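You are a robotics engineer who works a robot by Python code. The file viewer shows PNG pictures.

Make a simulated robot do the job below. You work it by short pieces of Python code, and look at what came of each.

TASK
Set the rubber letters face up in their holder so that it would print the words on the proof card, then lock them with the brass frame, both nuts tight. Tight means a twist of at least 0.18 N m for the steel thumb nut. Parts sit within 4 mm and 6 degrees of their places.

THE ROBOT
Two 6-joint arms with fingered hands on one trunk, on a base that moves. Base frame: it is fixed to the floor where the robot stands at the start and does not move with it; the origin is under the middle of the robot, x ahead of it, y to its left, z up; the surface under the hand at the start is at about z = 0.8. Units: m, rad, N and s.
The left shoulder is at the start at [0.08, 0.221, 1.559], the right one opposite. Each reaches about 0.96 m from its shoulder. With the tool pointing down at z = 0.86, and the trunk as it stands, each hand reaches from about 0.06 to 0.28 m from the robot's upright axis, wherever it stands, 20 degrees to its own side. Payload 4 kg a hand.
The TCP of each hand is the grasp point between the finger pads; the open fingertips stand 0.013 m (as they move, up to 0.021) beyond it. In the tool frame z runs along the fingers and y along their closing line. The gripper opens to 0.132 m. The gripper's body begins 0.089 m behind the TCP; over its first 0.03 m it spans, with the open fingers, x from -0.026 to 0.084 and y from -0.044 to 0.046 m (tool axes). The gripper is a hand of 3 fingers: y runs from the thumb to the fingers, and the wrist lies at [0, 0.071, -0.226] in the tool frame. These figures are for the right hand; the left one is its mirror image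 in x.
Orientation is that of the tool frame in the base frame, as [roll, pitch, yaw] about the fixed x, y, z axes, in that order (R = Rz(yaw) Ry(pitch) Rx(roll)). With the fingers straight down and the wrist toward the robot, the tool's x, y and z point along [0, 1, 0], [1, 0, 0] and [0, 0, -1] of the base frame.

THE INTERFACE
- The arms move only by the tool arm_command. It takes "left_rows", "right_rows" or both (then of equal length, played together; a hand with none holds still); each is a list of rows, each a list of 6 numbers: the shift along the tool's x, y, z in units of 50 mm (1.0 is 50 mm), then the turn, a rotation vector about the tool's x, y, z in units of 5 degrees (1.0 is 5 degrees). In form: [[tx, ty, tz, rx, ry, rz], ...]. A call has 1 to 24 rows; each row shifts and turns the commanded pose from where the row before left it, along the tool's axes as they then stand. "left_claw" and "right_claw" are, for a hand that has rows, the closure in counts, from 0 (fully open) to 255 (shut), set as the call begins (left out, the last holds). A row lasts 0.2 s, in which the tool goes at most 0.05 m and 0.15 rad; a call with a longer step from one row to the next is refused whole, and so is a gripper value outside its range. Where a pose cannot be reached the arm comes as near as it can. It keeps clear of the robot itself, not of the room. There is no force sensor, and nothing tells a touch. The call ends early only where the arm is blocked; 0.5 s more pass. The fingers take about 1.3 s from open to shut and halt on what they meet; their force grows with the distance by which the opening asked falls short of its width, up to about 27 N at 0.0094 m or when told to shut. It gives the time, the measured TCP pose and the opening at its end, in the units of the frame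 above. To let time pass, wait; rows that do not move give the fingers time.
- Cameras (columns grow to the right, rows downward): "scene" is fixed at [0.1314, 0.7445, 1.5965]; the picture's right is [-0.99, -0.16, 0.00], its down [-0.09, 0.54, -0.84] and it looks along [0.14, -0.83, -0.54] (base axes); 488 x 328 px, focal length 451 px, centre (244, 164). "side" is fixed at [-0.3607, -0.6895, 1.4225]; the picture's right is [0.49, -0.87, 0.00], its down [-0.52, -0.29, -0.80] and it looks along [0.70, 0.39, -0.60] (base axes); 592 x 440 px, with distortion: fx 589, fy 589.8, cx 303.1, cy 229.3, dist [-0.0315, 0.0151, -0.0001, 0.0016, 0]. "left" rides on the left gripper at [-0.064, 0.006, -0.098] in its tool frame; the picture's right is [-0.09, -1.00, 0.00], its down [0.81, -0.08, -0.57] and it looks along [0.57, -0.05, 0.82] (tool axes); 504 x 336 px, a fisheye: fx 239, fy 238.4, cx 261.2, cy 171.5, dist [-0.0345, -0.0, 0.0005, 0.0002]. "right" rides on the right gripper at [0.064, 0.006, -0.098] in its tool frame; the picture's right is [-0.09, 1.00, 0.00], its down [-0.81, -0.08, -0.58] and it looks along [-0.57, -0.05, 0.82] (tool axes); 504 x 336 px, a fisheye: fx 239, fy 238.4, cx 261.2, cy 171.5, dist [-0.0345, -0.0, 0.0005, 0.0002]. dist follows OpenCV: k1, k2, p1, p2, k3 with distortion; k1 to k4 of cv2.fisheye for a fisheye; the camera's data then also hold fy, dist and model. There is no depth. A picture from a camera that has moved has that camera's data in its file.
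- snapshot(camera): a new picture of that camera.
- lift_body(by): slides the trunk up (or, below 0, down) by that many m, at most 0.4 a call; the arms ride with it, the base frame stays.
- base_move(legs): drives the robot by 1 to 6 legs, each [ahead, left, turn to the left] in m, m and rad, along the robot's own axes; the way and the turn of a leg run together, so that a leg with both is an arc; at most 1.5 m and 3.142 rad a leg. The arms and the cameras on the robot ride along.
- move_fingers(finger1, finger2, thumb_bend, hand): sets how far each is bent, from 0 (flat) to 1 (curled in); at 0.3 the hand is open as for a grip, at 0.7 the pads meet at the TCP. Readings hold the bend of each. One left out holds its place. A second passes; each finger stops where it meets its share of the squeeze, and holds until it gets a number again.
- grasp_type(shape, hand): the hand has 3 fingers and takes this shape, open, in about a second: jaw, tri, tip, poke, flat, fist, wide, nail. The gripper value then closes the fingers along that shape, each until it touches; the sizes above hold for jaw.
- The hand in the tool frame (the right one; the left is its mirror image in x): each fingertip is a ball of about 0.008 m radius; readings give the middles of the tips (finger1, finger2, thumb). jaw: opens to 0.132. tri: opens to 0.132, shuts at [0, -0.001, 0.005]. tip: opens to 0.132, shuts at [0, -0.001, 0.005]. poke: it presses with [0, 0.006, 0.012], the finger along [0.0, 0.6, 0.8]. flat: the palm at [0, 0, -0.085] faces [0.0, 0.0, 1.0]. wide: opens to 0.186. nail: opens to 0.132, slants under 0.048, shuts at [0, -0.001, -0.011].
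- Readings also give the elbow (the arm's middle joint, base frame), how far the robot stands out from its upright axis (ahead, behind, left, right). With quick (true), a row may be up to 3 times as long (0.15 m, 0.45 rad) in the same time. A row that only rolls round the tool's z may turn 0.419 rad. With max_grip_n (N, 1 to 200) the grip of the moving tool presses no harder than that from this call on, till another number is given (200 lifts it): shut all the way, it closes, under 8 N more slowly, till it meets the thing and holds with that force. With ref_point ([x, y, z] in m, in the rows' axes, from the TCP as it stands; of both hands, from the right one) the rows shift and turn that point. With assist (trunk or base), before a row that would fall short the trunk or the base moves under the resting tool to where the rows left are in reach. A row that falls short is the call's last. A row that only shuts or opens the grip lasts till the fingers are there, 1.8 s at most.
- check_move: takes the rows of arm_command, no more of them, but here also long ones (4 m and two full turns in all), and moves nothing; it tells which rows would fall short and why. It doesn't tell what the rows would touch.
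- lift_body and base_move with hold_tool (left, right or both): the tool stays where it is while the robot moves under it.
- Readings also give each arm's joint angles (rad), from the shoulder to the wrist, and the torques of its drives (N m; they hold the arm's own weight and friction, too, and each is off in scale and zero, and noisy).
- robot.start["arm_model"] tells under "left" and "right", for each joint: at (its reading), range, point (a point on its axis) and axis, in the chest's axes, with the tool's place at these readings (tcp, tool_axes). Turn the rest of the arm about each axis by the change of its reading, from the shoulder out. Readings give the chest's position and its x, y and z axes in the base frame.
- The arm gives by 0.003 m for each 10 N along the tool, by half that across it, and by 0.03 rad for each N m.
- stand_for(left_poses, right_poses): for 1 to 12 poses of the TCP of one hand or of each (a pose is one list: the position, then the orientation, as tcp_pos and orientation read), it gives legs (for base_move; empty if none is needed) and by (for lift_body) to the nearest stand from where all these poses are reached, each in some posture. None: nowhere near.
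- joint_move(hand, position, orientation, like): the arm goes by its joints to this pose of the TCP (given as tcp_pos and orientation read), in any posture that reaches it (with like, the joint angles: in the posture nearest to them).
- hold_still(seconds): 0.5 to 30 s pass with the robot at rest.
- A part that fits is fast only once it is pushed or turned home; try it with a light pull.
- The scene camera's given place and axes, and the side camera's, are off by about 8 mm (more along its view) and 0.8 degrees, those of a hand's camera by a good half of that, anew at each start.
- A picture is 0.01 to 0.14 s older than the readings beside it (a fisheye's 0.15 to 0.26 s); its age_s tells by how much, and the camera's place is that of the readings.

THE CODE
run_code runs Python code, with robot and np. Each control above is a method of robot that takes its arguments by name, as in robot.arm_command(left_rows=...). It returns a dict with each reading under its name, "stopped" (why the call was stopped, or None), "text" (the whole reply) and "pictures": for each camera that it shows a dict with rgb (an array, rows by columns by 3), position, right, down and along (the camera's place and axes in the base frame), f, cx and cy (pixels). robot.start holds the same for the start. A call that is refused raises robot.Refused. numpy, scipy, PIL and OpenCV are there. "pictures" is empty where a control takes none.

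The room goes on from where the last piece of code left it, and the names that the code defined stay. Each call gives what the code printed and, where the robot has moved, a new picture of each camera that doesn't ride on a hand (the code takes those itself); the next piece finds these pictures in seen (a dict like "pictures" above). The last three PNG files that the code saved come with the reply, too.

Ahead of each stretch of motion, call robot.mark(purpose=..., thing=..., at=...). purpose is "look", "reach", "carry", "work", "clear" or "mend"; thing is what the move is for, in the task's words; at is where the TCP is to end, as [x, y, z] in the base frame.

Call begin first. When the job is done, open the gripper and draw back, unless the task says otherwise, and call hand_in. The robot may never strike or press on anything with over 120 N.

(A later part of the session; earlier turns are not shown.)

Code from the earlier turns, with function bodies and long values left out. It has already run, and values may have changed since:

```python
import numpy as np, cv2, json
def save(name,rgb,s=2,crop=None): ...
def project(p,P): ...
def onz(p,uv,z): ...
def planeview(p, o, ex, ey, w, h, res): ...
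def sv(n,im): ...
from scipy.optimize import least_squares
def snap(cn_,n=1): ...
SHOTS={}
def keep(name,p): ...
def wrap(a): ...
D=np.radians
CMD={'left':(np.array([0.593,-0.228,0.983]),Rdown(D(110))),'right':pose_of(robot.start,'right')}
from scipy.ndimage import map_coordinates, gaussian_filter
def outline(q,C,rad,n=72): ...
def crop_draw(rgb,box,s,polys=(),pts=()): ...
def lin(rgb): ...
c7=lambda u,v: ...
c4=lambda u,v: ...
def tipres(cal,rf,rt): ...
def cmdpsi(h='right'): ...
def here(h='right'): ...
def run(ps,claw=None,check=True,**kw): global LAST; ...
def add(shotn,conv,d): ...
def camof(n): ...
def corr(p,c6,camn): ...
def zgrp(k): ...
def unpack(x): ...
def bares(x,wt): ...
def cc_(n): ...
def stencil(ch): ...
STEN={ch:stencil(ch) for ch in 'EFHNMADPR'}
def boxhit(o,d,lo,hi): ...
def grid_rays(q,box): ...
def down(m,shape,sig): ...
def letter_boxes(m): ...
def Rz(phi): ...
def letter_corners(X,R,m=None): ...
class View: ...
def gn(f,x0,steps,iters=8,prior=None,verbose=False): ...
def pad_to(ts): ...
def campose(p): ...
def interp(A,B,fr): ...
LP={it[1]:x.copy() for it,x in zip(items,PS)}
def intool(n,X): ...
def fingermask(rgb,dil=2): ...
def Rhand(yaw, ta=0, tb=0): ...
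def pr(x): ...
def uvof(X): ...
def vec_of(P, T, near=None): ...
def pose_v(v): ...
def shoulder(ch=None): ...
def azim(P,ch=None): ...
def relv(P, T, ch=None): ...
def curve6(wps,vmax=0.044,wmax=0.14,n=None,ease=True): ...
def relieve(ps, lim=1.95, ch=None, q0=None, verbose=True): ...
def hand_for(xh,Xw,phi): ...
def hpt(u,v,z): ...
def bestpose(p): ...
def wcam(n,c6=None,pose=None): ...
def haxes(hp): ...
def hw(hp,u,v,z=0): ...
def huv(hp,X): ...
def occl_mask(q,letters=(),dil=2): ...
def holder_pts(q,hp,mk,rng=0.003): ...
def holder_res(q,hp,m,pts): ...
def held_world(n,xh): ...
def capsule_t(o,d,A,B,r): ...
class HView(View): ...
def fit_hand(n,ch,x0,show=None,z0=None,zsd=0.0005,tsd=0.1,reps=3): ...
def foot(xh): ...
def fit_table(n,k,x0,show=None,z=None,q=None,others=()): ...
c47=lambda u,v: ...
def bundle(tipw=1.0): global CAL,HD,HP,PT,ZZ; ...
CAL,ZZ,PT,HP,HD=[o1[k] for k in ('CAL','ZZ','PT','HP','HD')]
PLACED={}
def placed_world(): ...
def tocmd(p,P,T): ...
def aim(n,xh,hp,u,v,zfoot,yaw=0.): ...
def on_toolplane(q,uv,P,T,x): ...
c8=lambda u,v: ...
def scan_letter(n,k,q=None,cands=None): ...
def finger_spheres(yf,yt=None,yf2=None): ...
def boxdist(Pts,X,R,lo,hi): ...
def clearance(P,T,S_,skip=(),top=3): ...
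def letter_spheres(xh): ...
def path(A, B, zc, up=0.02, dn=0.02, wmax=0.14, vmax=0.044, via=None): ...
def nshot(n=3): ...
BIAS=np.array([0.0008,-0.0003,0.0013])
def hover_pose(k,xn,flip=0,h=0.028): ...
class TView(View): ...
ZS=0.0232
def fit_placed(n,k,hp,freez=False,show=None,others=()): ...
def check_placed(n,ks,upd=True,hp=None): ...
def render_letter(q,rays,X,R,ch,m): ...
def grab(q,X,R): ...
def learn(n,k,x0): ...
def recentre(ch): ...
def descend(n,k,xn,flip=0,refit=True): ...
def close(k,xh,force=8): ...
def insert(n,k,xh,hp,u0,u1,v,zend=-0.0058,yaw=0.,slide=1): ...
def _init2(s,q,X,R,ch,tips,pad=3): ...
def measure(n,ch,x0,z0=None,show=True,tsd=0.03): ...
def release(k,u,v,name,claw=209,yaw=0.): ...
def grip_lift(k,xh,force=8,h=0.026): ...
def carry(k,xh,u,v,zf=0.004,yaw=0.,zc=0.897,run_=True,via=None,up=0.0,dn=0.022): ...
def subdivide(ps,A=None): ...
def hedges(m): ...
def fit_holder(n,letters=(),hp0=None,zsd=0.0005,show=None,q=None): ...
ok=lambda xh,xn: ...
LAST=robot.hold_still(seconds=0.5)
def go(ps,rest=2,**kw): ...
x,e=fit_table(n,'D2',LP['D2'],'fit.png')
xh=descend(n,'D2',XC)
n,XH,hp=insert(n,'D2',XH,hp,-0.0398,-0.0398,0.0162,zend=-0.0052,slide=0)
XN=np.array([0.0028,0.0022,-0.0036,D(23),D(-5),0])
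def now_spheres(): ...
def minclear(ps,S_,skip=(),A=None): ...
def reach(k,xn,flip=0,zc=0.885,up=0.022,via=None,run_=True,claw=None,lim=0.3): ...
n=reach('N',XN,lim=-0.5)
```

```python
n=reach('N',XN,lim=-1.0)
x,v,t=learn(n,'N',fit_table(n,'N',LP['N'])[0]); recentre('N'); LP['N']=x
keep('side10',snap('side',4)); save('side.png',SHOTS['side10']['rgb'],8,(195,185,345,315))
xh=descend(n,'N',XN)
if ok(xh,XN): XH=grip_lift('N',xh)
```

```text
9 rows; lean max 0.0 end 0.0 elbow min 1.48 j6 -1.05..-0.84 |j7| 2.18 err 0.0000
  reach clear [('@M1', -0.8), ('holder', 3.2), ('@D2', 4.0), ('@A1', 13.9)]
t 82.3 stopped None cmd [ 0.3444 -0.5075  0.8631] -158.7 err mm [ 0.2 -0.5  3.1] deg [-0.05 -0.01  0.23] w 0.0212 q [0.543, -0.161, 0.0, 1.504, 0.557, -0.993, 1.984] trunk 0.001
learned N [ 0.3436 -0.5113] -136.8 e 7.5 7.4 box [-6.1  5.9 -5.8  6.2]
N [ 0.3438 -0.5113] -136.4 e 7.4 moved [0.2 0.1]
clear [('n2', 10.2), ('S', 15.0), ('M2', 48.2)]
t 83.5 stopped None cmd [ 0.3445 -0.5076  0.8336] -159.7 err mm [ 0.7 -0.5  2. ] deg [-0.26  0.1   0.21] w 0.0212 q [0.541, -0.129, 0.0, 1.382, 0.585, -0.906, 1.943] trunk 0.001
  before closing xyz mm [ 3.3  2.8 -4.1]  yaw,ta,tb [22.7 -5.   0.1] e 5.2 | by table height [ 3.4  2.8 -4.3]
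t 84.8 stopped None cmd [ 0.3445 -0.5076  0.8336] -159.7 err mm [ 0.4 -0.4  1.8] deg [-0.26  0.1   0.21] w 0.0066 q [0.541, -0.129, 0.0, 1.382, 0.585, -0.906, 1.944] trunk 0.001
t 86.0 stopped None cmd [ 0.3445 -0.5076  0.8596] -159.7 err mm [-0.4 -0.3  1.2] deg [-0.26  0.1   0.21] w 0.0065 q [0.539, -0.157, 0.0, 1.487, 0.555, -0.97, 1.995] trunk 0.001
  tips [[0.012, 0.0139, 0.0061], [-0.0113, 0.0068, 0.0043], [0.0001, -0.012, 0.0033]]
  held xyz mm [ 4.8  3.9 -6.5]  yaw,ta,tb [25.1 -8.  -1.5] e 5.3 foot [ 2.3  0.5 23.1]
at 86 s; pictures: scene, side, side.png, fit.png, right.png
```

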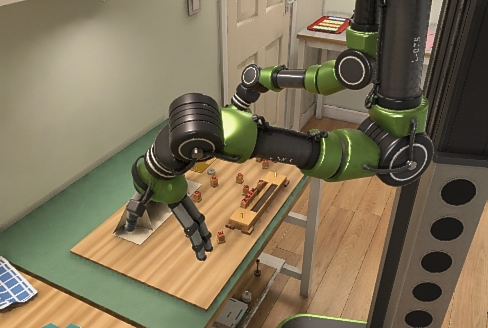

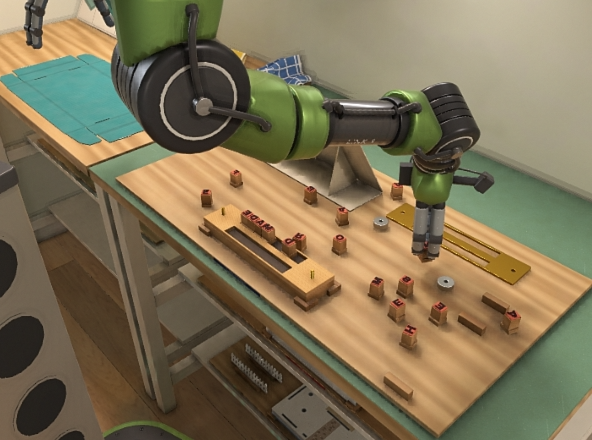

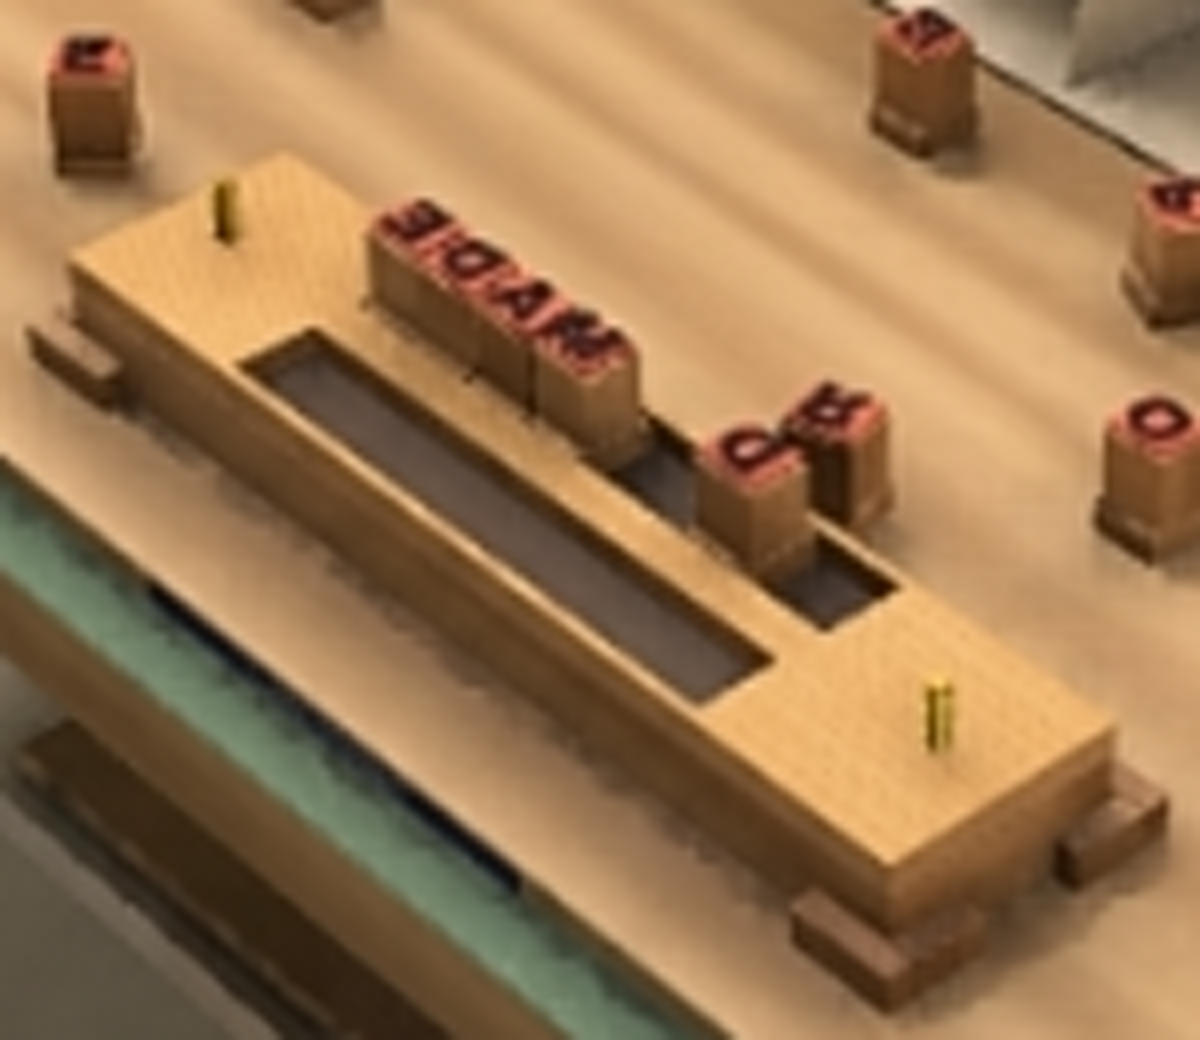

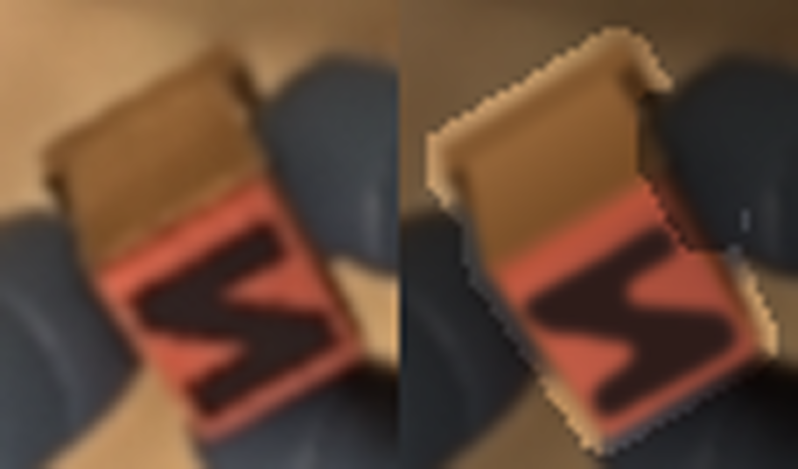

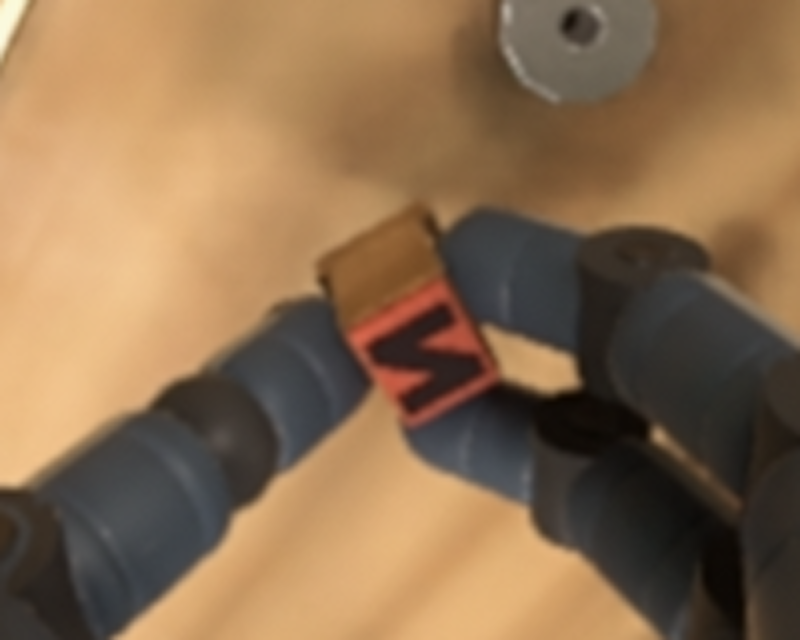

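```python
n,XH,hp=carry('N',XH,-0.0625,0.016); check_placed(n,['M1','D2'],hp=hp)
```

```text
17 rows; lean max 0.0 end 0.0 elbow min 1.59 j6 -1.80..-1.10 |j7| 1.91 err 0.0000
  carry clear [('holder', 3.5), ('@D2', 4.5), ('stud-1', 22.9), ('n2', 33.1)]
t 90.1 stopped None cmd [ 0.2399 -0.3424  0.8648] -43.6 err mm [0.1 0.9 1.1] deg [ 0.32  0.05 -0.14] w 0.0067 q [0.112, -0.354, 0.0, 1.669, 0.405, -1.749, 0.599] trunk 0.001
R39 xyz mm [ 4.9  3.6 -7.1]  yaw,ta,tb [24.6 -7.1 -0.6] e 5.3 | holder d [-0.9  0.  -0.2] 0.1 e 0.08 [10  9  0  0 38 43  3  0  2 15  0  0] 
   foot uvz [-60.2  15.    4.5] top [-60.8  14.5  34.3] yaw -0.7 lean u,v [-1.2 -0.8]
  placed M1 u 9.5 v 15.7 yaw -2.1 e 10.0
  placed D2 u -41.7 v 15.8 yaw 0.5 e 25.5
at 90 s; pictures: scene, side, hold.png, fit.png
```

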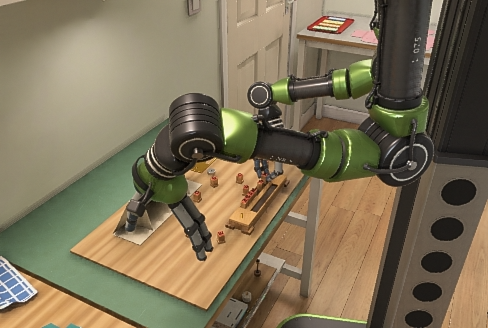

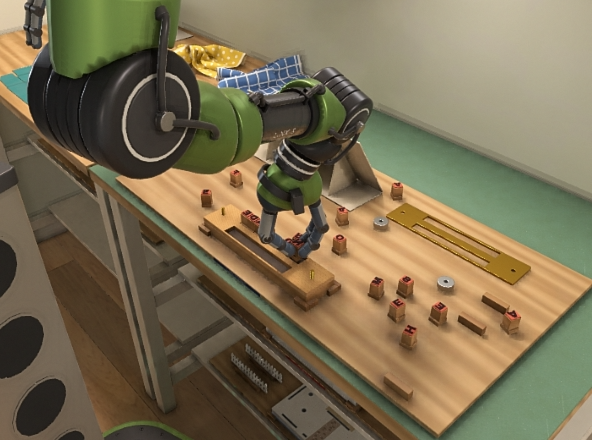

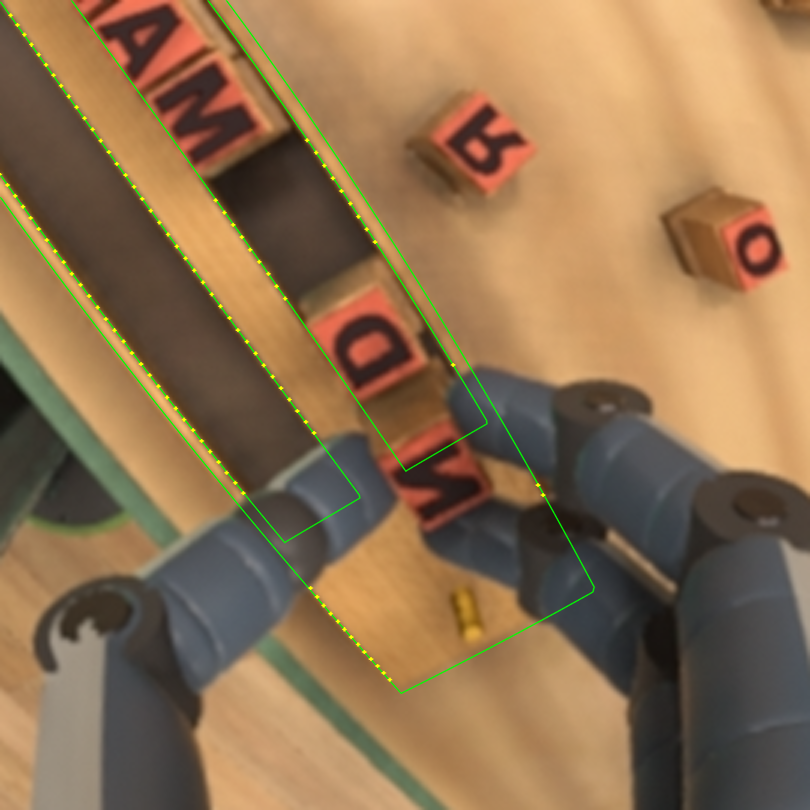

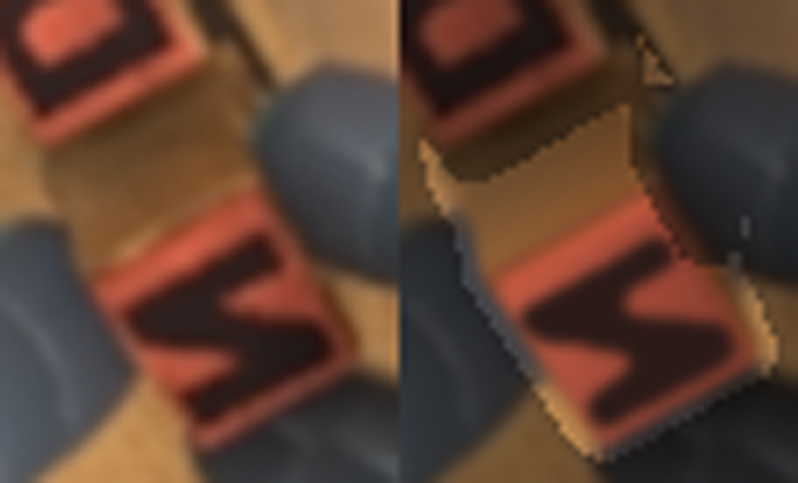

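```python
def refit_placed(n,k,hp,rng=(-0.004,-0.002,0,0.002,0.004)):
    base=PLACED[k]; out=[]
    for du in rng:
        PLACED[k]=(base[0]+du,np.sign(base[1])*0.016,ZS,0.); o,e=fit_placed(n,k,hp); out.append((e,o))
    PLACED[k]=base; out.sort(key=lambda t:t[0]); e,o=out[0]; print('  refit',k,'u %.1f v %.1f yaw %.1f e %.1f'%(o[0]*1000,o[1]*1000,np.degrees(o[3]),e)); return o
o=refit_placed(n,'D2',hp); PLACED['D2']=o
q=wcam(n); c3=lambda u,v:(130+(u+.5)/3-.5,(v+.5)/3-.5)
print('stud top',np.round(huv(hp,onz(q,[c3(472,632)],hp[2]+0.0148))*1000,1),'corner',np.round(huv(hp,onz(q,[c3(402,691)],hp[2]))*1000,1))
sv('a.png',planeview(q,hw(hp,0.03,0.045,ZS),-haxes(hp)[0],-haxes(hp)[1],0.17,0.09,0.00015))
sv('b.png',planeview(q,hw(hp,0.03,0.045,0),-haxes(hp)[0],-haxes(hp)[1],0.17,0.09,0.00015))
```

```text
refit D2 u -38.5 v 16.1 yaw -1.9 e 8.2
stud top [[-108.4   -0.    14.8]] corner [[-127.8  -28.3    0. ]]
at 90 s; pictures: a.png, b.png
```

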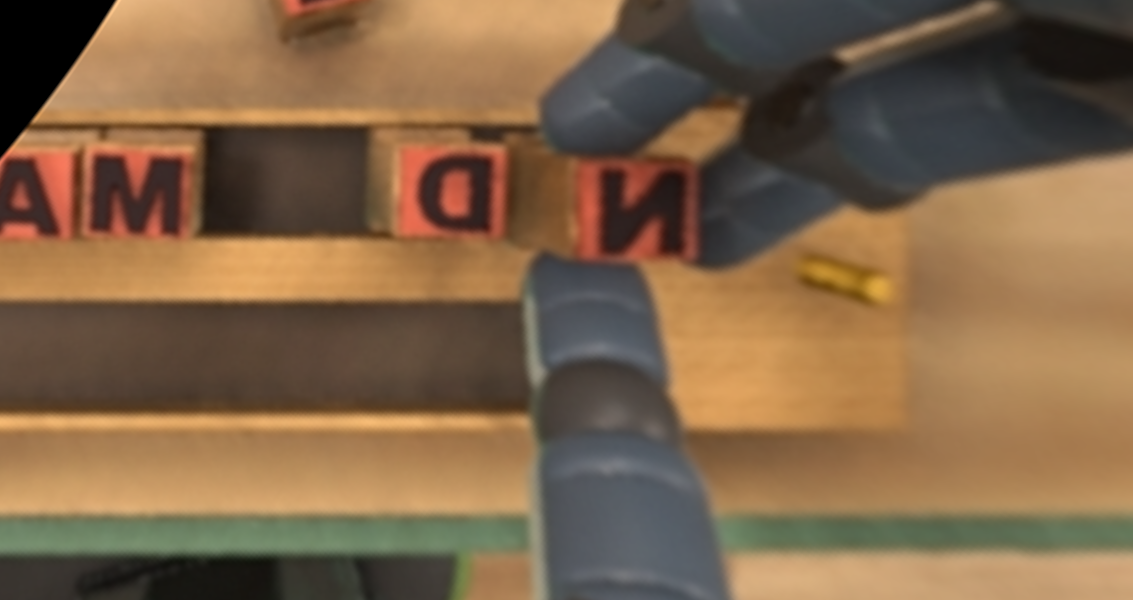

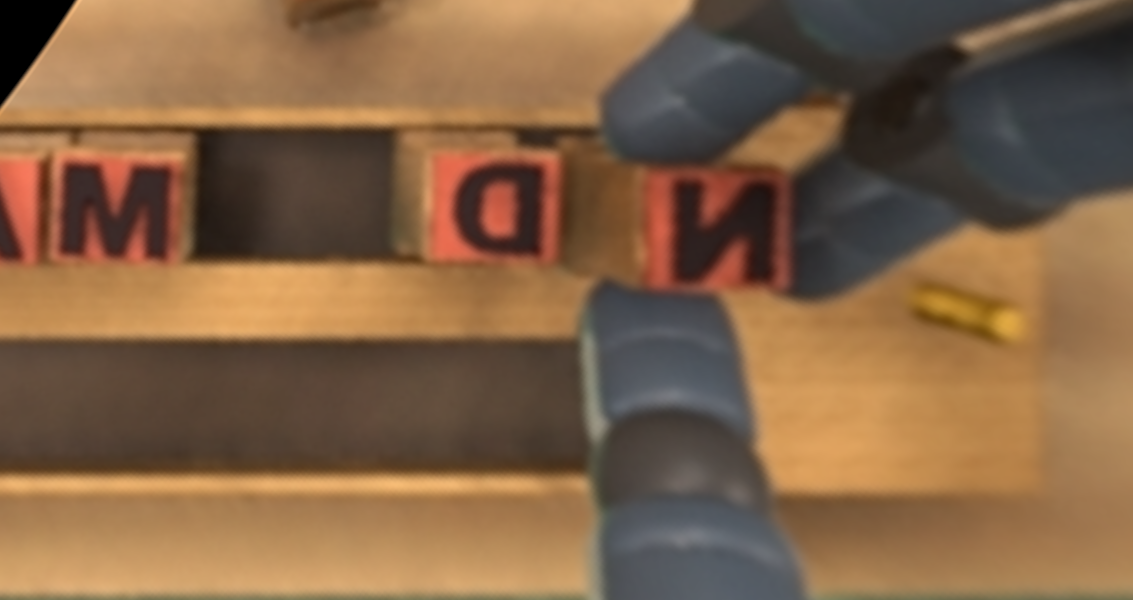

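```python
hp2=hp.copy(); hp2[:3]+=0.0013*haxes(hp)[0]
G=[aim(n,XH,hp2,-0.0606,0.0162,z) for z in (0.0025,0.0005,-0.003,-0.0052)]+[aim(n,XH,hp2,u,0.0162,-0.0054) for u in (-0.057,-0.051,-0.044,-0.037,-0.031,-0.0272,-0.0255)]
robot.mark(purpose='carry',thing='rubber letters N and D',at=G[-1][0].tolist())
go(G,rest=1)
PLACED['D2']=(-0.0078,0.016,ZS,0.); PLACED['M1']=(0.0102,0.016,ZS,0.)
n=nshot(); XH,hp=measure(n,'N',XH,z0=XH[2])
for k in ('A1','M1','D2'): PLACED[k]=refit_placed(n,k,hp,(-0.002,0,0.002))
```

```text
t 92.8 stopped None cmd [ 0.2528 -0.3083  0.855 ] -42.7 err mm [0.2 1.3 2.1] deg [ 0.07 -0.24 -0.26] w 0.0055 q [-0.063, -0.307, 0.0, 1.607, 0.45, -1.681, 0.75] trunk 0.001
R40 xyz mm [ 5.4  2.6 -7.9]  yaw,ta,tb [23.9 -4.4 -0.2] e 5.5 | holder d [-0.2  0.1 -0.3] 0.06 e 0.15 [ 4  3  0  2 39 38  8  8  0 25  0  0] 
   foot uvz [-23.1  16.8  -3.2] top [-23.3  15.2  26.5] yaw -0.9 lean u,v [-0.4 -3. ]
  refit A1 u 28.3 v 15.8 yaw 0.3 e 7.8
  refit M1 u 10.8 v 16.4 yaw -0.0 e 11.1
  refit D2 u -6.6 v 16.2 yaw -1.2 e 9.2
at 93 s; pictures: scene, side, hold.png, fit.png
```

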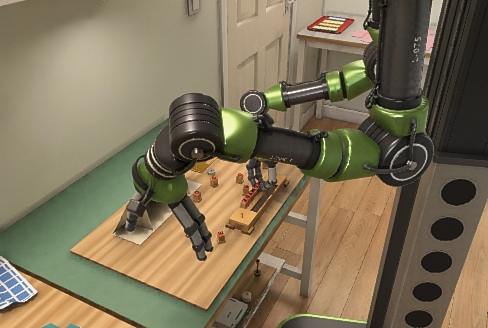

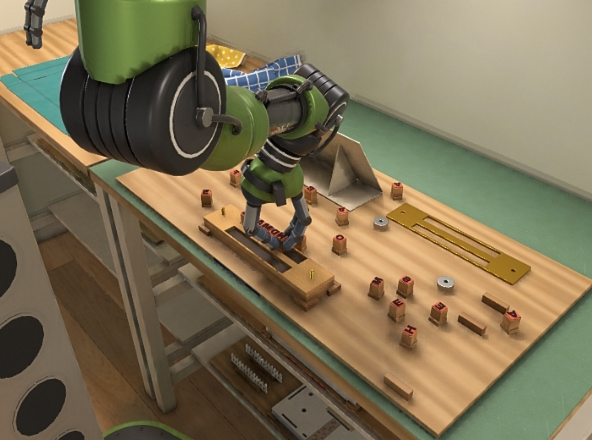

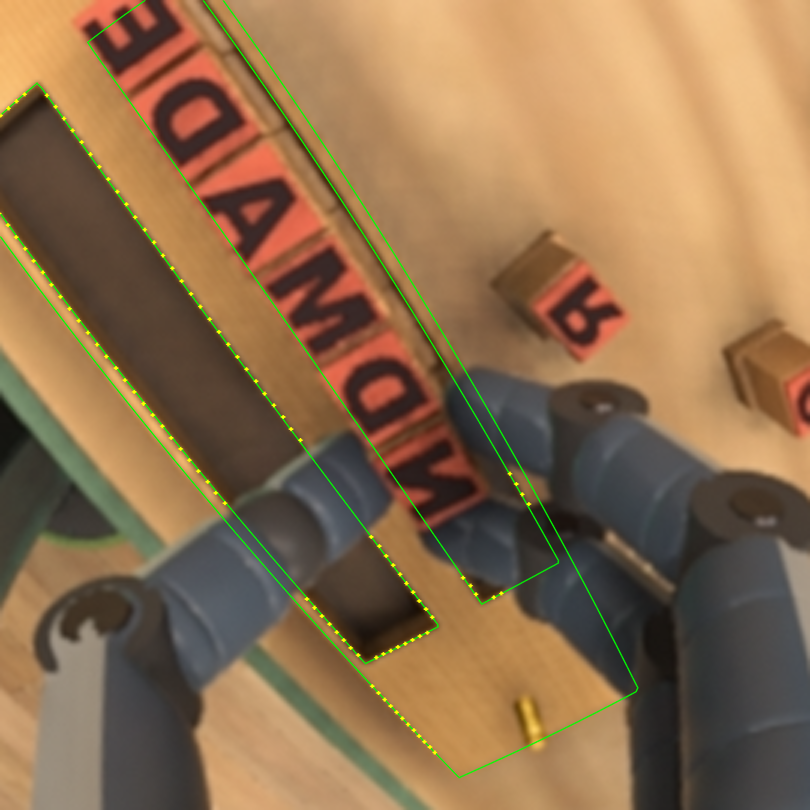

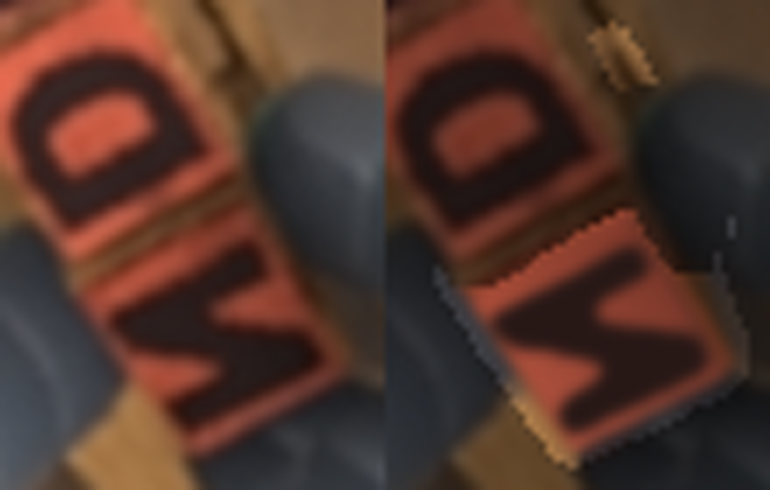

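```python
release('N',-0.0242,0.016,'N')
n=reach('A3',XN)
x,v,t=learn(n,'A3',fit_table(n,'A3',LP['A3'])[0]); recentre('A'); LP['A3']=x
xh=descend(n,'A3',XN)
if ok(xh,XN):
    XH=grip_lift('A3',xh)
    if abs(np.degrees(XH[3])-24)<8: n,XH,hp=carry('A3',XH,PLACED['N'][0]-0.0177-0.0052,0.016); PLACED['N']=refit_placed(n,'N',hp,(-0.002,0,0.002))
```

```text
t 94.0 stopped None cmd [ 0.2528 -0.3083  0.855 ] -42.7 err mm [0.6 1.8 2.2] deg [ 0.07 -0.24 -0.26] w 0.0222 q [-0.063, -0.307, 0.0, 1.607, 0.45, -1.681, 0.75] trunk 0.001
  placed M1 u 10.7 v 16.7 yaw 1.1 e 11.0
  placed D2 u -6.8 v 16.7 yaw 0.0 e 8.7
  placed N u -24.3 v 16.7 yaw -0.9 e 8.5
17 rows; lean max 0.0 end 0.0 elbow min 1.29 j6 -1.76..-1.30 |j7| 1.48 err 0.0000
  reach clear [('holder', 3.6), ('@N', 4.1), ('@D2', 7.7), ('R', 14.1)]
t 98.1 stopped None cmd [ 0.2832 -0.6565  0.8631] -151.7 err mm [-0.5 -0.8  2.3] deg [ 0.3   0.18 -0.13] w 0.0223 q [1.0, 0.023, 0.0, 1.314, 0.639, -1.312, 1.475] trunk 0.001
learned A [ 0.2829 -0.6613] -129.3 e 6.9 6.6 box [-6.6  5.6 -6.   6.2]
A3 [ 0.2833 -0.6614] -129.3 e 7.0 moved [ 0.4 -0.2]
clear [('n2', 69.2), ('E4', 72.5), ('H1', 112.6)]
t 99.4 stopped None cmd [ 0.284  -0.6577  0.834 ] -152.3 err mm [-0.8 -0.4  2. ] deg [-0.21  0.27 -0.01] w 0.023 q [1.0, 0.056, 0.0, 1.187, 0.654, -1.225, 1.417] trunk 0.001
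  before closing xyz mm [ 3.3  1.1 -4.1]  yaw,ta,tb [23.2 -5.  -0.2] e 4.9 | by table height [ 3.3  1.2 -4. ]
t 100.9 stopped None cmd [ 0.284  -0.6577  0.834 ] -152.3 err mm [ 0.7 -1.   1.5] deg [-0.21  0.27 -0.01] w 0.0029 q [0.998, 0.056, 0.0, 1.185, 0.654, -1.223, 1.417] trunk 0.001
t 102.1 stopped None cmd [ 0.284  -0.6577  0.86  ] -152.3 err mm [ 0.8 -0.4  1.2] deg [-0.21  0.27 -0.01] w 0.0023 q [0.997, 0.026, 0.0, 1.299, 0.637, -1.292, 1.473] trunk 0.001
  tips [[0.0117, 0.0136, 0.0072], [-0.0121, 0.0065, 0.0048], [0.0005, -0.012, 0.0055]]
  held xyz mm [ 5.4  3.6 -6.3]  yaw,ta,tb [25.1 -7.5 -3.3] e 5.0 foot [ 2.2  0.8 23.2]
16 rows; lean max 0.0 end 0.0 elbow min 1.47 j6 -1.82..-1.43 |j7| 1.46 err 0.0000
  carry clear [('holder', 3.5), ('@N', 5.6), ('@D2', 22.3), ('R', 28.3)]
t 106.0 stopped None cmd [ 0.2445 -0.3283  0.8648] -43.6 err mm [0.2 0.2 2.8] deg [ 0.08 -0.1  -0.28] w 0.0033 q [0.073, -0.344, 0.0, 1.66, 0.447, -1.738, 0.627] trunk 0.001
R45 xyz mm [ 5.8  3.3 -7. ]  yaw,ta,tb [23.8 -8.2 -3.6] e 5.1 | holder d [-1.  -0.3 -0.6] -0.01 e 0.16 [ 1  0  0  1 38 38  8  8  0 23  0  1] 
   foot uvz [-45.4  15.    6.4] top [-45.3  15.4  36.2] yaw -1.4 lean u,v [0.1 0.7]
  refit N u -25.0 v 16.4 yaw -0.7 e 8.1
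at 106 s; pictures: scene, side, right.png, hold.png, fit.png
```

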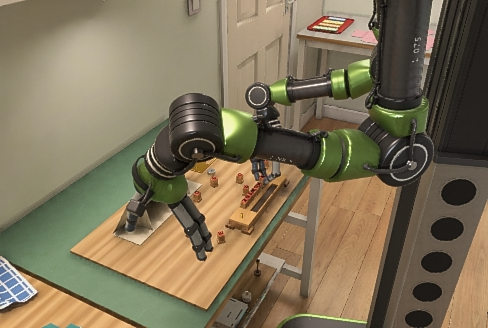

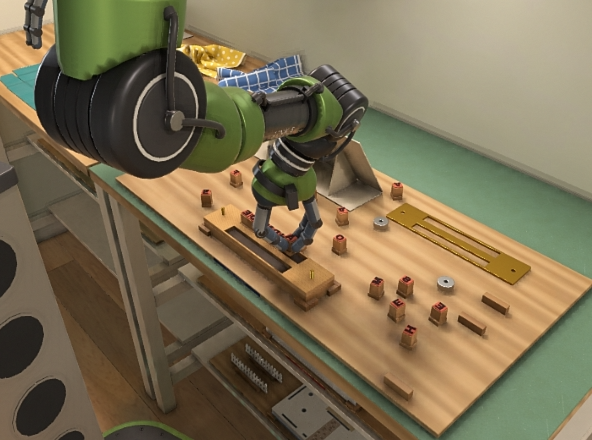

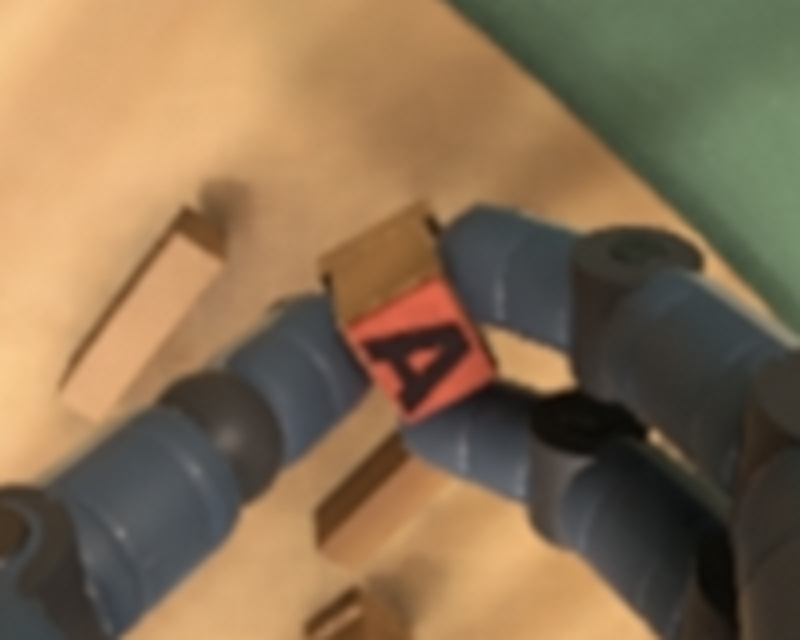

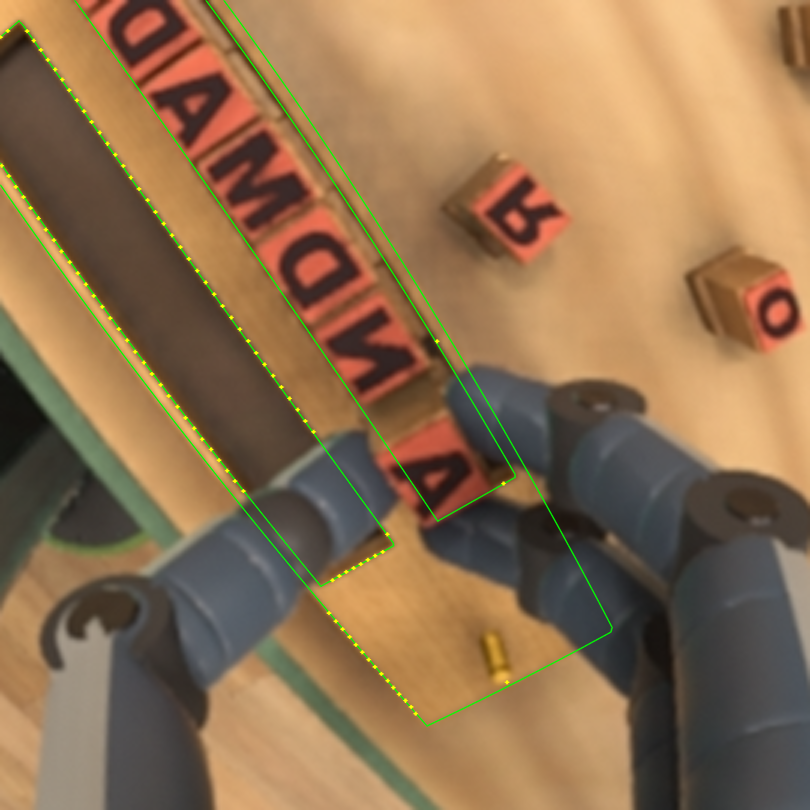

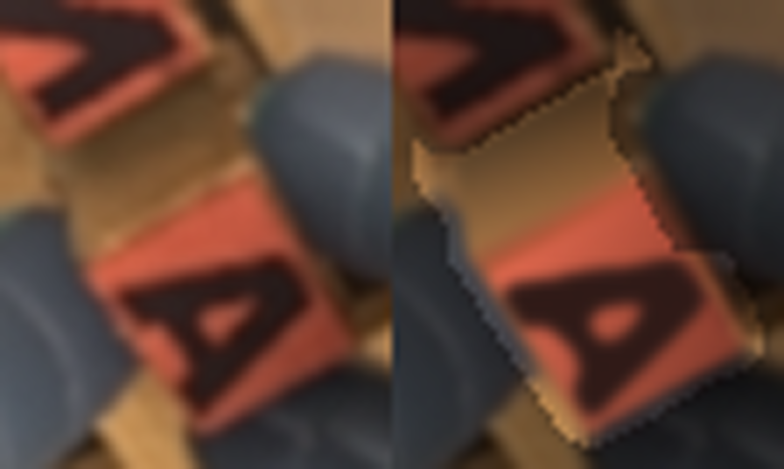

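```python
n,XH,hp=insert(n,'A3',XH,hp,-0.0455,-0.0435,0.0162)
```

```text
t 107.9 stopped None cmd [ 0.246  -0.327   0.8526] -42.2 err mm [0.2 0.7 3.2] deg [-0.21  0.3  -0.11] w 0.0029 q [0.061, -0.33, 0.0, 1.616, 0.433, -1.709, 0.599] trunk 0.001
R46 xyz mm [ 6.2  3.4 -7.5]  yaw,ta,tb [24.6 -7.8 -4. ] e 5.3 | holder d [ 0.1 -0.4 -0.3] 0.04 e 0.15 [ 3  0  0  0 39 37  8  8  0 21  0  2] 
   foot uvz [-44.3  16.6  -4.7] top [-43.9  16.5  25.1] yaw 0.7 lean u,v [ 0.9 -0.2]
at 108 s; pictures: scene, side, hold.png, fit.png
```

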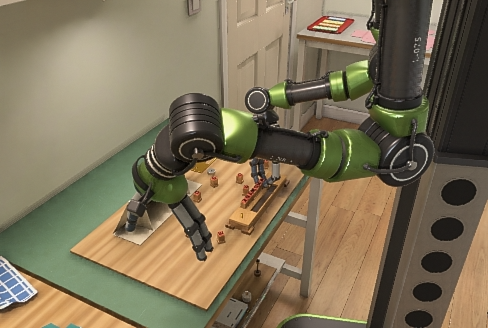

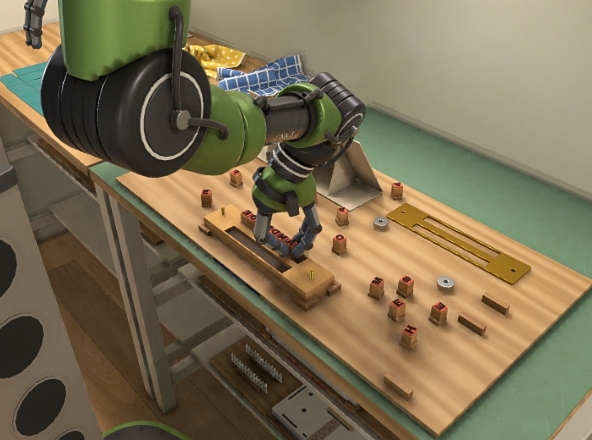

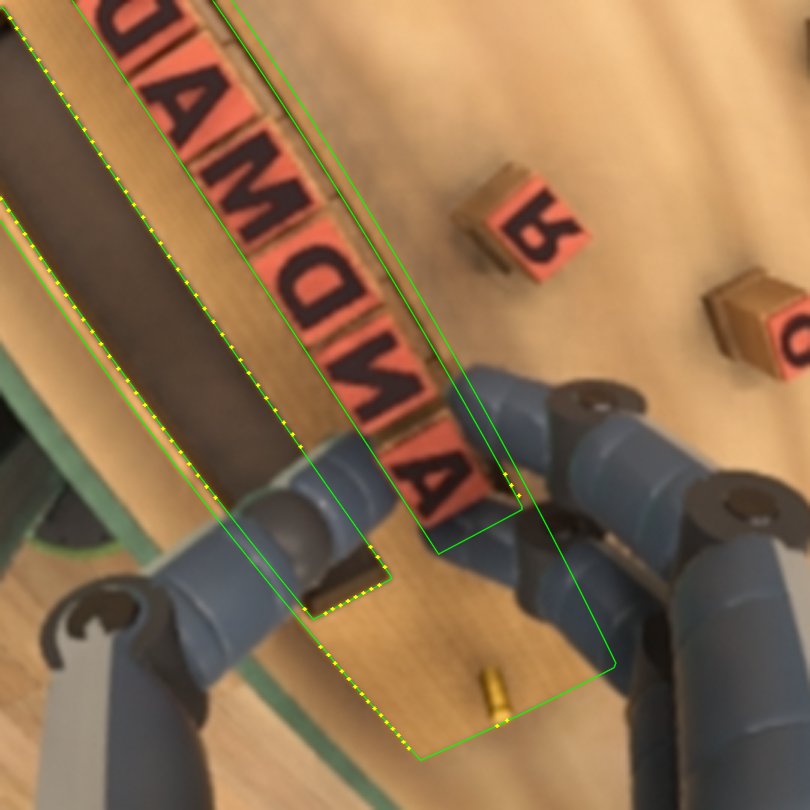

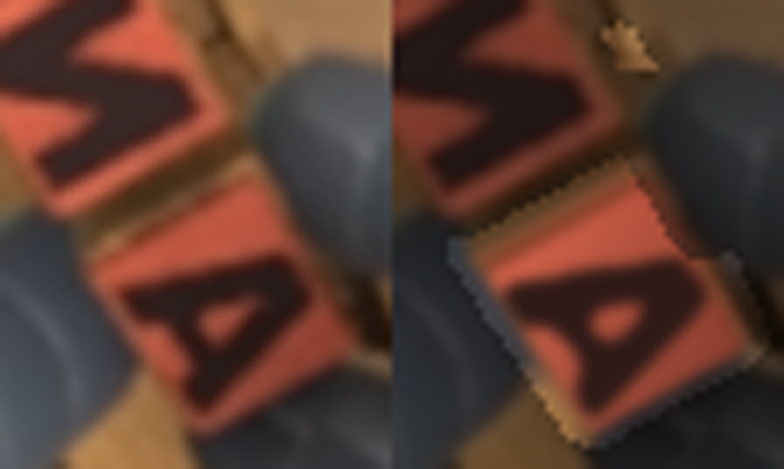

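```python
release('A3',-0.0442,0.016,'A')
LP['H1'][2]=wrap(LP['H1'][2]+np.pi)
n=reach('H1',XN)
x,v,t=learn(n,'H1',fit_table(n,'H1',LP['H1'])[0]); recentre('H'); LP['H1']=x; sv('a.png',cv2.resize(t,None,fx=2,fy=2))
for k in ('E3','E4','M2'):
    try: x,e=fit_table(n,k,LP[k]); print(k,np.round(x[:2],4),round(np.degrees(x[2]),1),round(e,1))
    except Exception as ex_: print(k,'not seen')
xh=descend(n,'H1',XN)
if ok(xh,XN):
    XH=grip_lift('H1',xh)
    if abs(np.degrees(XH[3])-24)<8: n,XH,hp=carry('H1',XH,PLACED['A3'][0]-0.0177-0.0052,0.016); PLACED['A3']=refit_placed(n,'A3',hp,(-0.002,0,0.002)); refit_placed(n,'N',hp,(0,)); refit_placed(n,'D2',hp,(0,))
```

```text
t 109.5 stopped None cmd [ 0.246  -0.327   0.8526] -42.2 err mm [ 0.4 -0.1  2.9] deg [-0.28  0.21 -0.13] w 0.0249 q [0.061, -0.33, 0.0, 1.613, 0.433, -1.705, 0.597] trunk 0.001
  placed D2 u -7.1 v 16.6 yaw -0.0 e 7.2
  placed N u -24.7 v 16.5 yaw -0.6 e 9.6
  placed A3 u -43.4 v 16.7 yaw -0.4 e 9.2
13 rows; lean max 0.0 end 0.0 elbow min 1.59 j6 -1.78..-1.65 |j7| 0.94 err 0.0000
  reach clear [('holder', 1.3), ('@A3', 3.9), ('@N', 9.3), ('H1', 15.4)]
t 112.8 stopped None cmd [ 0.1859 -0.543   0.8631] -118.6 err mm [-1.4  1.1  2.2] deg [ 0.02  0.06 -0.13] w 0.0228 q [1.079, -0.286, 0.0, 1.613, 0.525, -1.66, 0.937] trunk 0.001
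learned H [ 0.1867 -0.5456] -95.1 e 6.6 6.3 box [-6.1  5.9 -6.1  5.8]
E3 [ 0.2274 -0.5122] -115.0 6.8
E4 [ 0.2497 -0.5664] -22.9 7.9
M2 [ 0.2555 -0.4682] 86.1 8.9
H1 [ 0.1868 -0.5456] -94.9 e 6.4 moved [ 0.1 -0.1]
clear [('E3', 8.8), ('M2', 44.9), ('E4', 46.6)]
t 113.9 stopped None cmd [ 0.1867 -0.5436  0.8339] -117.8 err mm [0.2 0.9 2.8] deg [ 0.08  0.28 -0.4 ] w 0.0228 q [1.072, -0.253, 0.0, 1.494, 0.522, -1.588, 0.892] trunk 0.001
  before closing xyz mm [ 3.4  3.1 -3.2]  yaw,ta,tb [22.1 -4.8  0.4] e 5.4 | by table height [ 3.4  3.2 -3.4]
t 115.4 stopped None cmd [ 0.1867 -0.5436  0.8339] -117.8 err mm [0.1 1.2 2.7] deg [ 0.08  0.28 -0.4 ] w 0.0041 q [1.072, -0.253, 0.0, 1.494, 0.522, -1.588, 0.892] trunk 0.001
t 116.6 stopped None cmd [ 0.1867 -0.5436  0.8599] -117.8 err mm [-0.9 -0.2  2.9] deg [ 0.02  0.17 -0.4 ] w 0.0043 q [1.077, -0.281, 0.0, 1.599, 0.522, -1.656, 0.927] trunk 0.001
  tips [[0.0114, 0.0127, 0.0066], [-0.0119, 0.0072, 0.0051], [0.0006, -0.0133, 0.0039]]
  held xyz mm [ 3.7  3.5 -4.7]  yaw,ta,tb [24.2 -6.1  0.2] e 5.1 foot [ 2.5  0.6 24.9]
12 rows; lean max 0.0 end 0.0 elbow min 1.65 j6 -1.86..-1.76 |j7| 0.92 err 0.0000
  carry clear [('holder', 3.5), ('@A3', 5.0), ('stud-1', 20.6), ('@N', 22.4)]
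t 119.8 stopped None cmd [ 0.2392 -0.3456  0.8668] -42.6 err mm [2.  1.7 3.2] deg [-0.15  0.13 -0.27] w 0.0043 q [0.086, -0.333, 0.0, 1.663, 0.387, -1.791, 0.642] trunk 0.001
R51 xyz mm [ 4.5  3.4 -5.6]  yaw,ta,tb [25.4 -5.  -2.1] e 5.3 | holder d [3.  1.  1.1] 0.06 e 0.15 [ 2  0  0  0 38 46  0  0  3 10  0  2] 
   foot uvz [-67.3  15.6   5.6] top [-65.9  15.   35.4] yaw 0.7 lean u,v [ 2.6 -1.1]
  refit A3 u -46.4 v 16.4 yaw -0.3 e 10.6
  refit N u -24.6 v 16.4 yaw -0.6 e 28.3
  refit D2 u -6.5 v 16.6 yaw 0.2 e 29.3
at 120 s; pictures: scene, side, right.png, hold.png, fit.png
```

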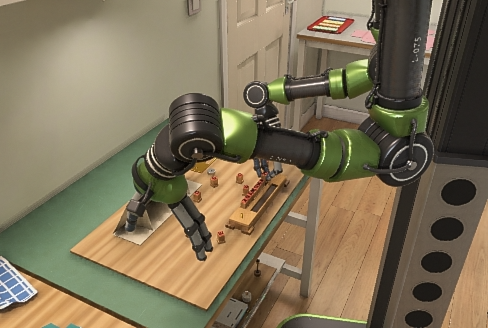

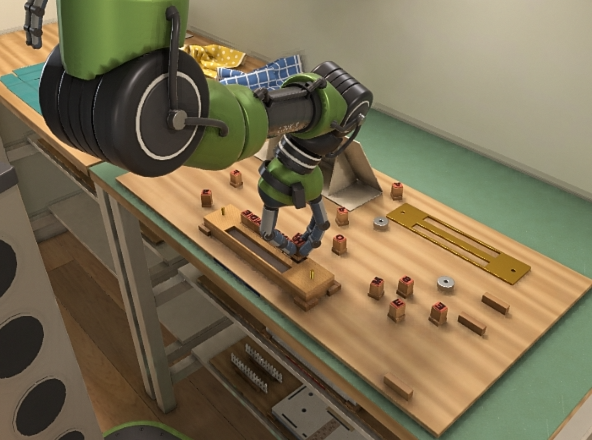

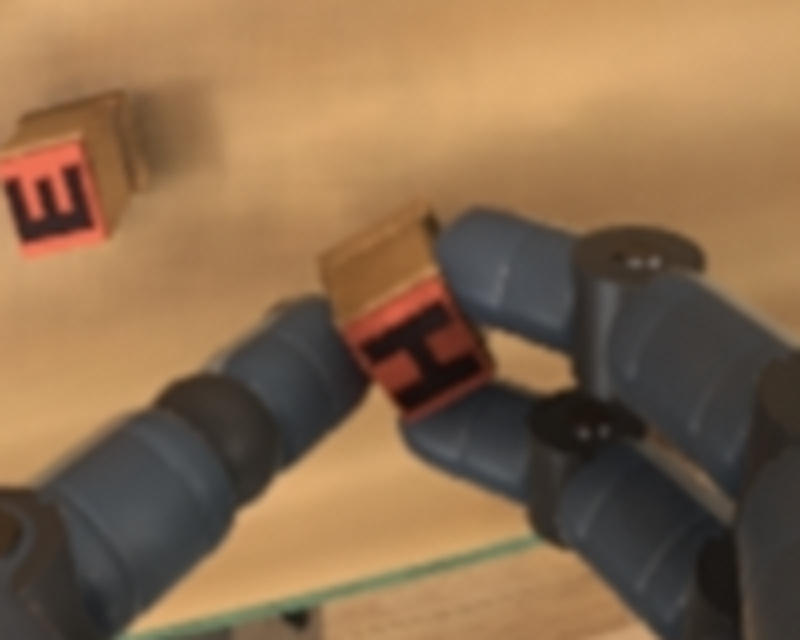

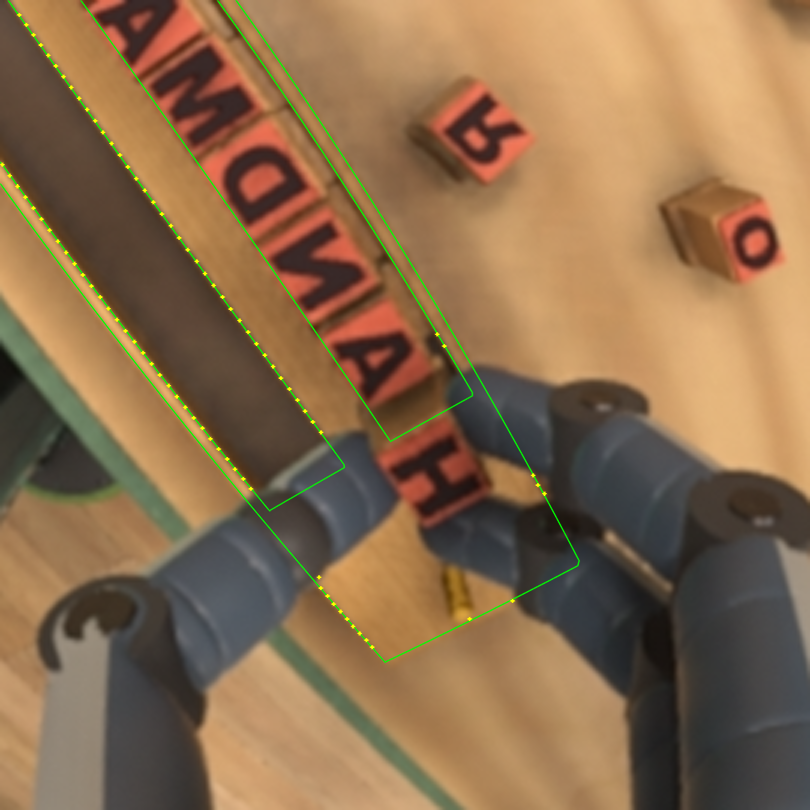

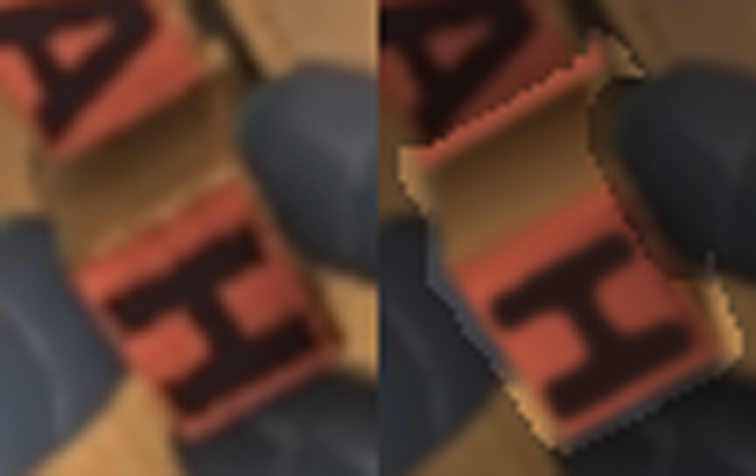

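```python
PLACED['A3']=(-0.0434,0.0166,ZS,0.)
_fit_holder1=fit_holder
def visible_placed(q,hp,letters_excl=()):
    mk=occl_mask(q,letters_excl,1); o=[]
    for k,(u,v,z,a_) in PLACED.items():
        uv=project(q,hw(hp,u+np.array([-1,1,1,-1,0])*0.008,v+np.array([-1,-1,1,1,0])*0.007,z))
        if uv[:,0].min()<3 or uv[:,1].min()<3 or uv[:,0].max()>500 or uv[:,1].max()>332: continue
        if map_coordinates(mk,[uv[:,1],uv[:,0]],order=0).mean()<0.99: continue
        o.append((np.linalg.norm(hw(hp,u,v,z)-q['position']),k))
    return [k for _,k in sorted(o)]
def fit_holder(n,letters=(),hp0=None,zsd=0.0005,show=None,q=None,held=None,useletters=True,skip=()):
    q=q or wcam(n); hp,e,cnt=_fit_holder1(n,letters,hp0,zsd,None,q); pts=SHOTS[n]['hpts']; obs=[]
    pw=[X for X,R in placed_world()]; heldl=[(X,R) for X,R in letters if min([np.linalg.norm(X-Y) for Y in pw]+[1])>1e-6]
    if useletters:
        ks=[k for k in visible_placed(q,hp,heldl) if k not in skip][:5]; du0=None
        for k in ks:
            base=PLACED[k]; best=None
            for du in ((-0.004,-0.002,0,0.002,0.004) if du0 is None else (du0,)):
                PLACED[k]=(base[0]+du,base[1],ZS,base[3]); o,e1=fit_placed(n,k,hp,others=heldl)
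                if best is None or e1<best[0]: best=(e1,o)
            PLACED[k]=base
            if best[0]<16:
                du0=best[1][0]-base[0]; obs.append((k,project(q,hw(hp,best[1][0],best[1][1],ZS))[0]))
    if obs:
        UV=np.array([uv for _,uv in obs]); ref=np.array([PLACED[k][:2] for k,_ in obs])
        lres=lambda x:huv(x,onz(q,UV,x[2]+ZS))[:,:2]-ref
        for rep in range(2):
            s=least_squares(lambda x:np.r_[holder_res(q,x,HD,pts)/0.0004,(lres(x)/[0.00025,0.0004]).ravel(),(x[2]-HP[2])/zsd,(x[:2]-HP[:2])/0.003,(x[3]-HP[3])/0.005],hp,loss='soft_l1',x_scale=[1e-3,1e-3,1e-3,1e-2]); hp=s.x
            if rep==0: pts=holder_pts(q,hp,occl_mask(q,letters),0.0015)
        print('   letter refs',{k:np.round(r_*1000,1).tolist() for (k,_),r_ in zip(obs,lres(hp))})
    SHOTS[n]['hpts']=pts; SHOTS[n]['hp']=hp
    if show:
        pl=[project(q,hw(hp,*[np.interp(np.linspace(0,4,200),range(5),a_) for a_ in (np.array([-1,1,1,-1,-1])*a/2,c_+np.array([-1,-1,1,1,-1])*b/2)])) for a,b,c_ in ((HD['sl'],HD['sw'],HD['pt']/2),(HD['sl'],HD['sw'],-HD['pt']/2),(HD['L'],HD['W'],0))]
        sv(show,crop_draw(q['rgb'],(130,0,400,270),3,pl,list(pts[:,1:])+list(project(q,hw(hp,np.array([-.11,.11]),np.zeros(2),0.0148)))))
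    return hp,np.sqrt(np.mean(holder_res(q,hp,HD,pts)**2)),np.bincount(pts[:,0].astype(int),minlength=12)
x50=np.array([0.0037,0.0035,-0.0047,D(24.2),D(-6.1),D(0.2)])
XH,hp=measure(n,'H',x50)
```

```text
letter refs {'D2': [0.1, -0.1], 'M1': [-0.3, -0.1], 'N': [0.2, -0.1]}
R51 xyz mm [ 4.5  3.4 -5.5]  yaw,ta,tb [25.4 -5.3 -2. ] e 5.3 | holder d [-0.3  0.8  0.5] 0.07 e 0.14 [ 1  0  0  0 39 45  1  0  3 11  0  0] 
   foot uvz [-63.9  15.6   6.1] top [-62.6  15.2  35.9] yaw 0.7 lean u,v [ 2.5 -0.7]
at 120 s; pictures: hold.png, fit.png
```

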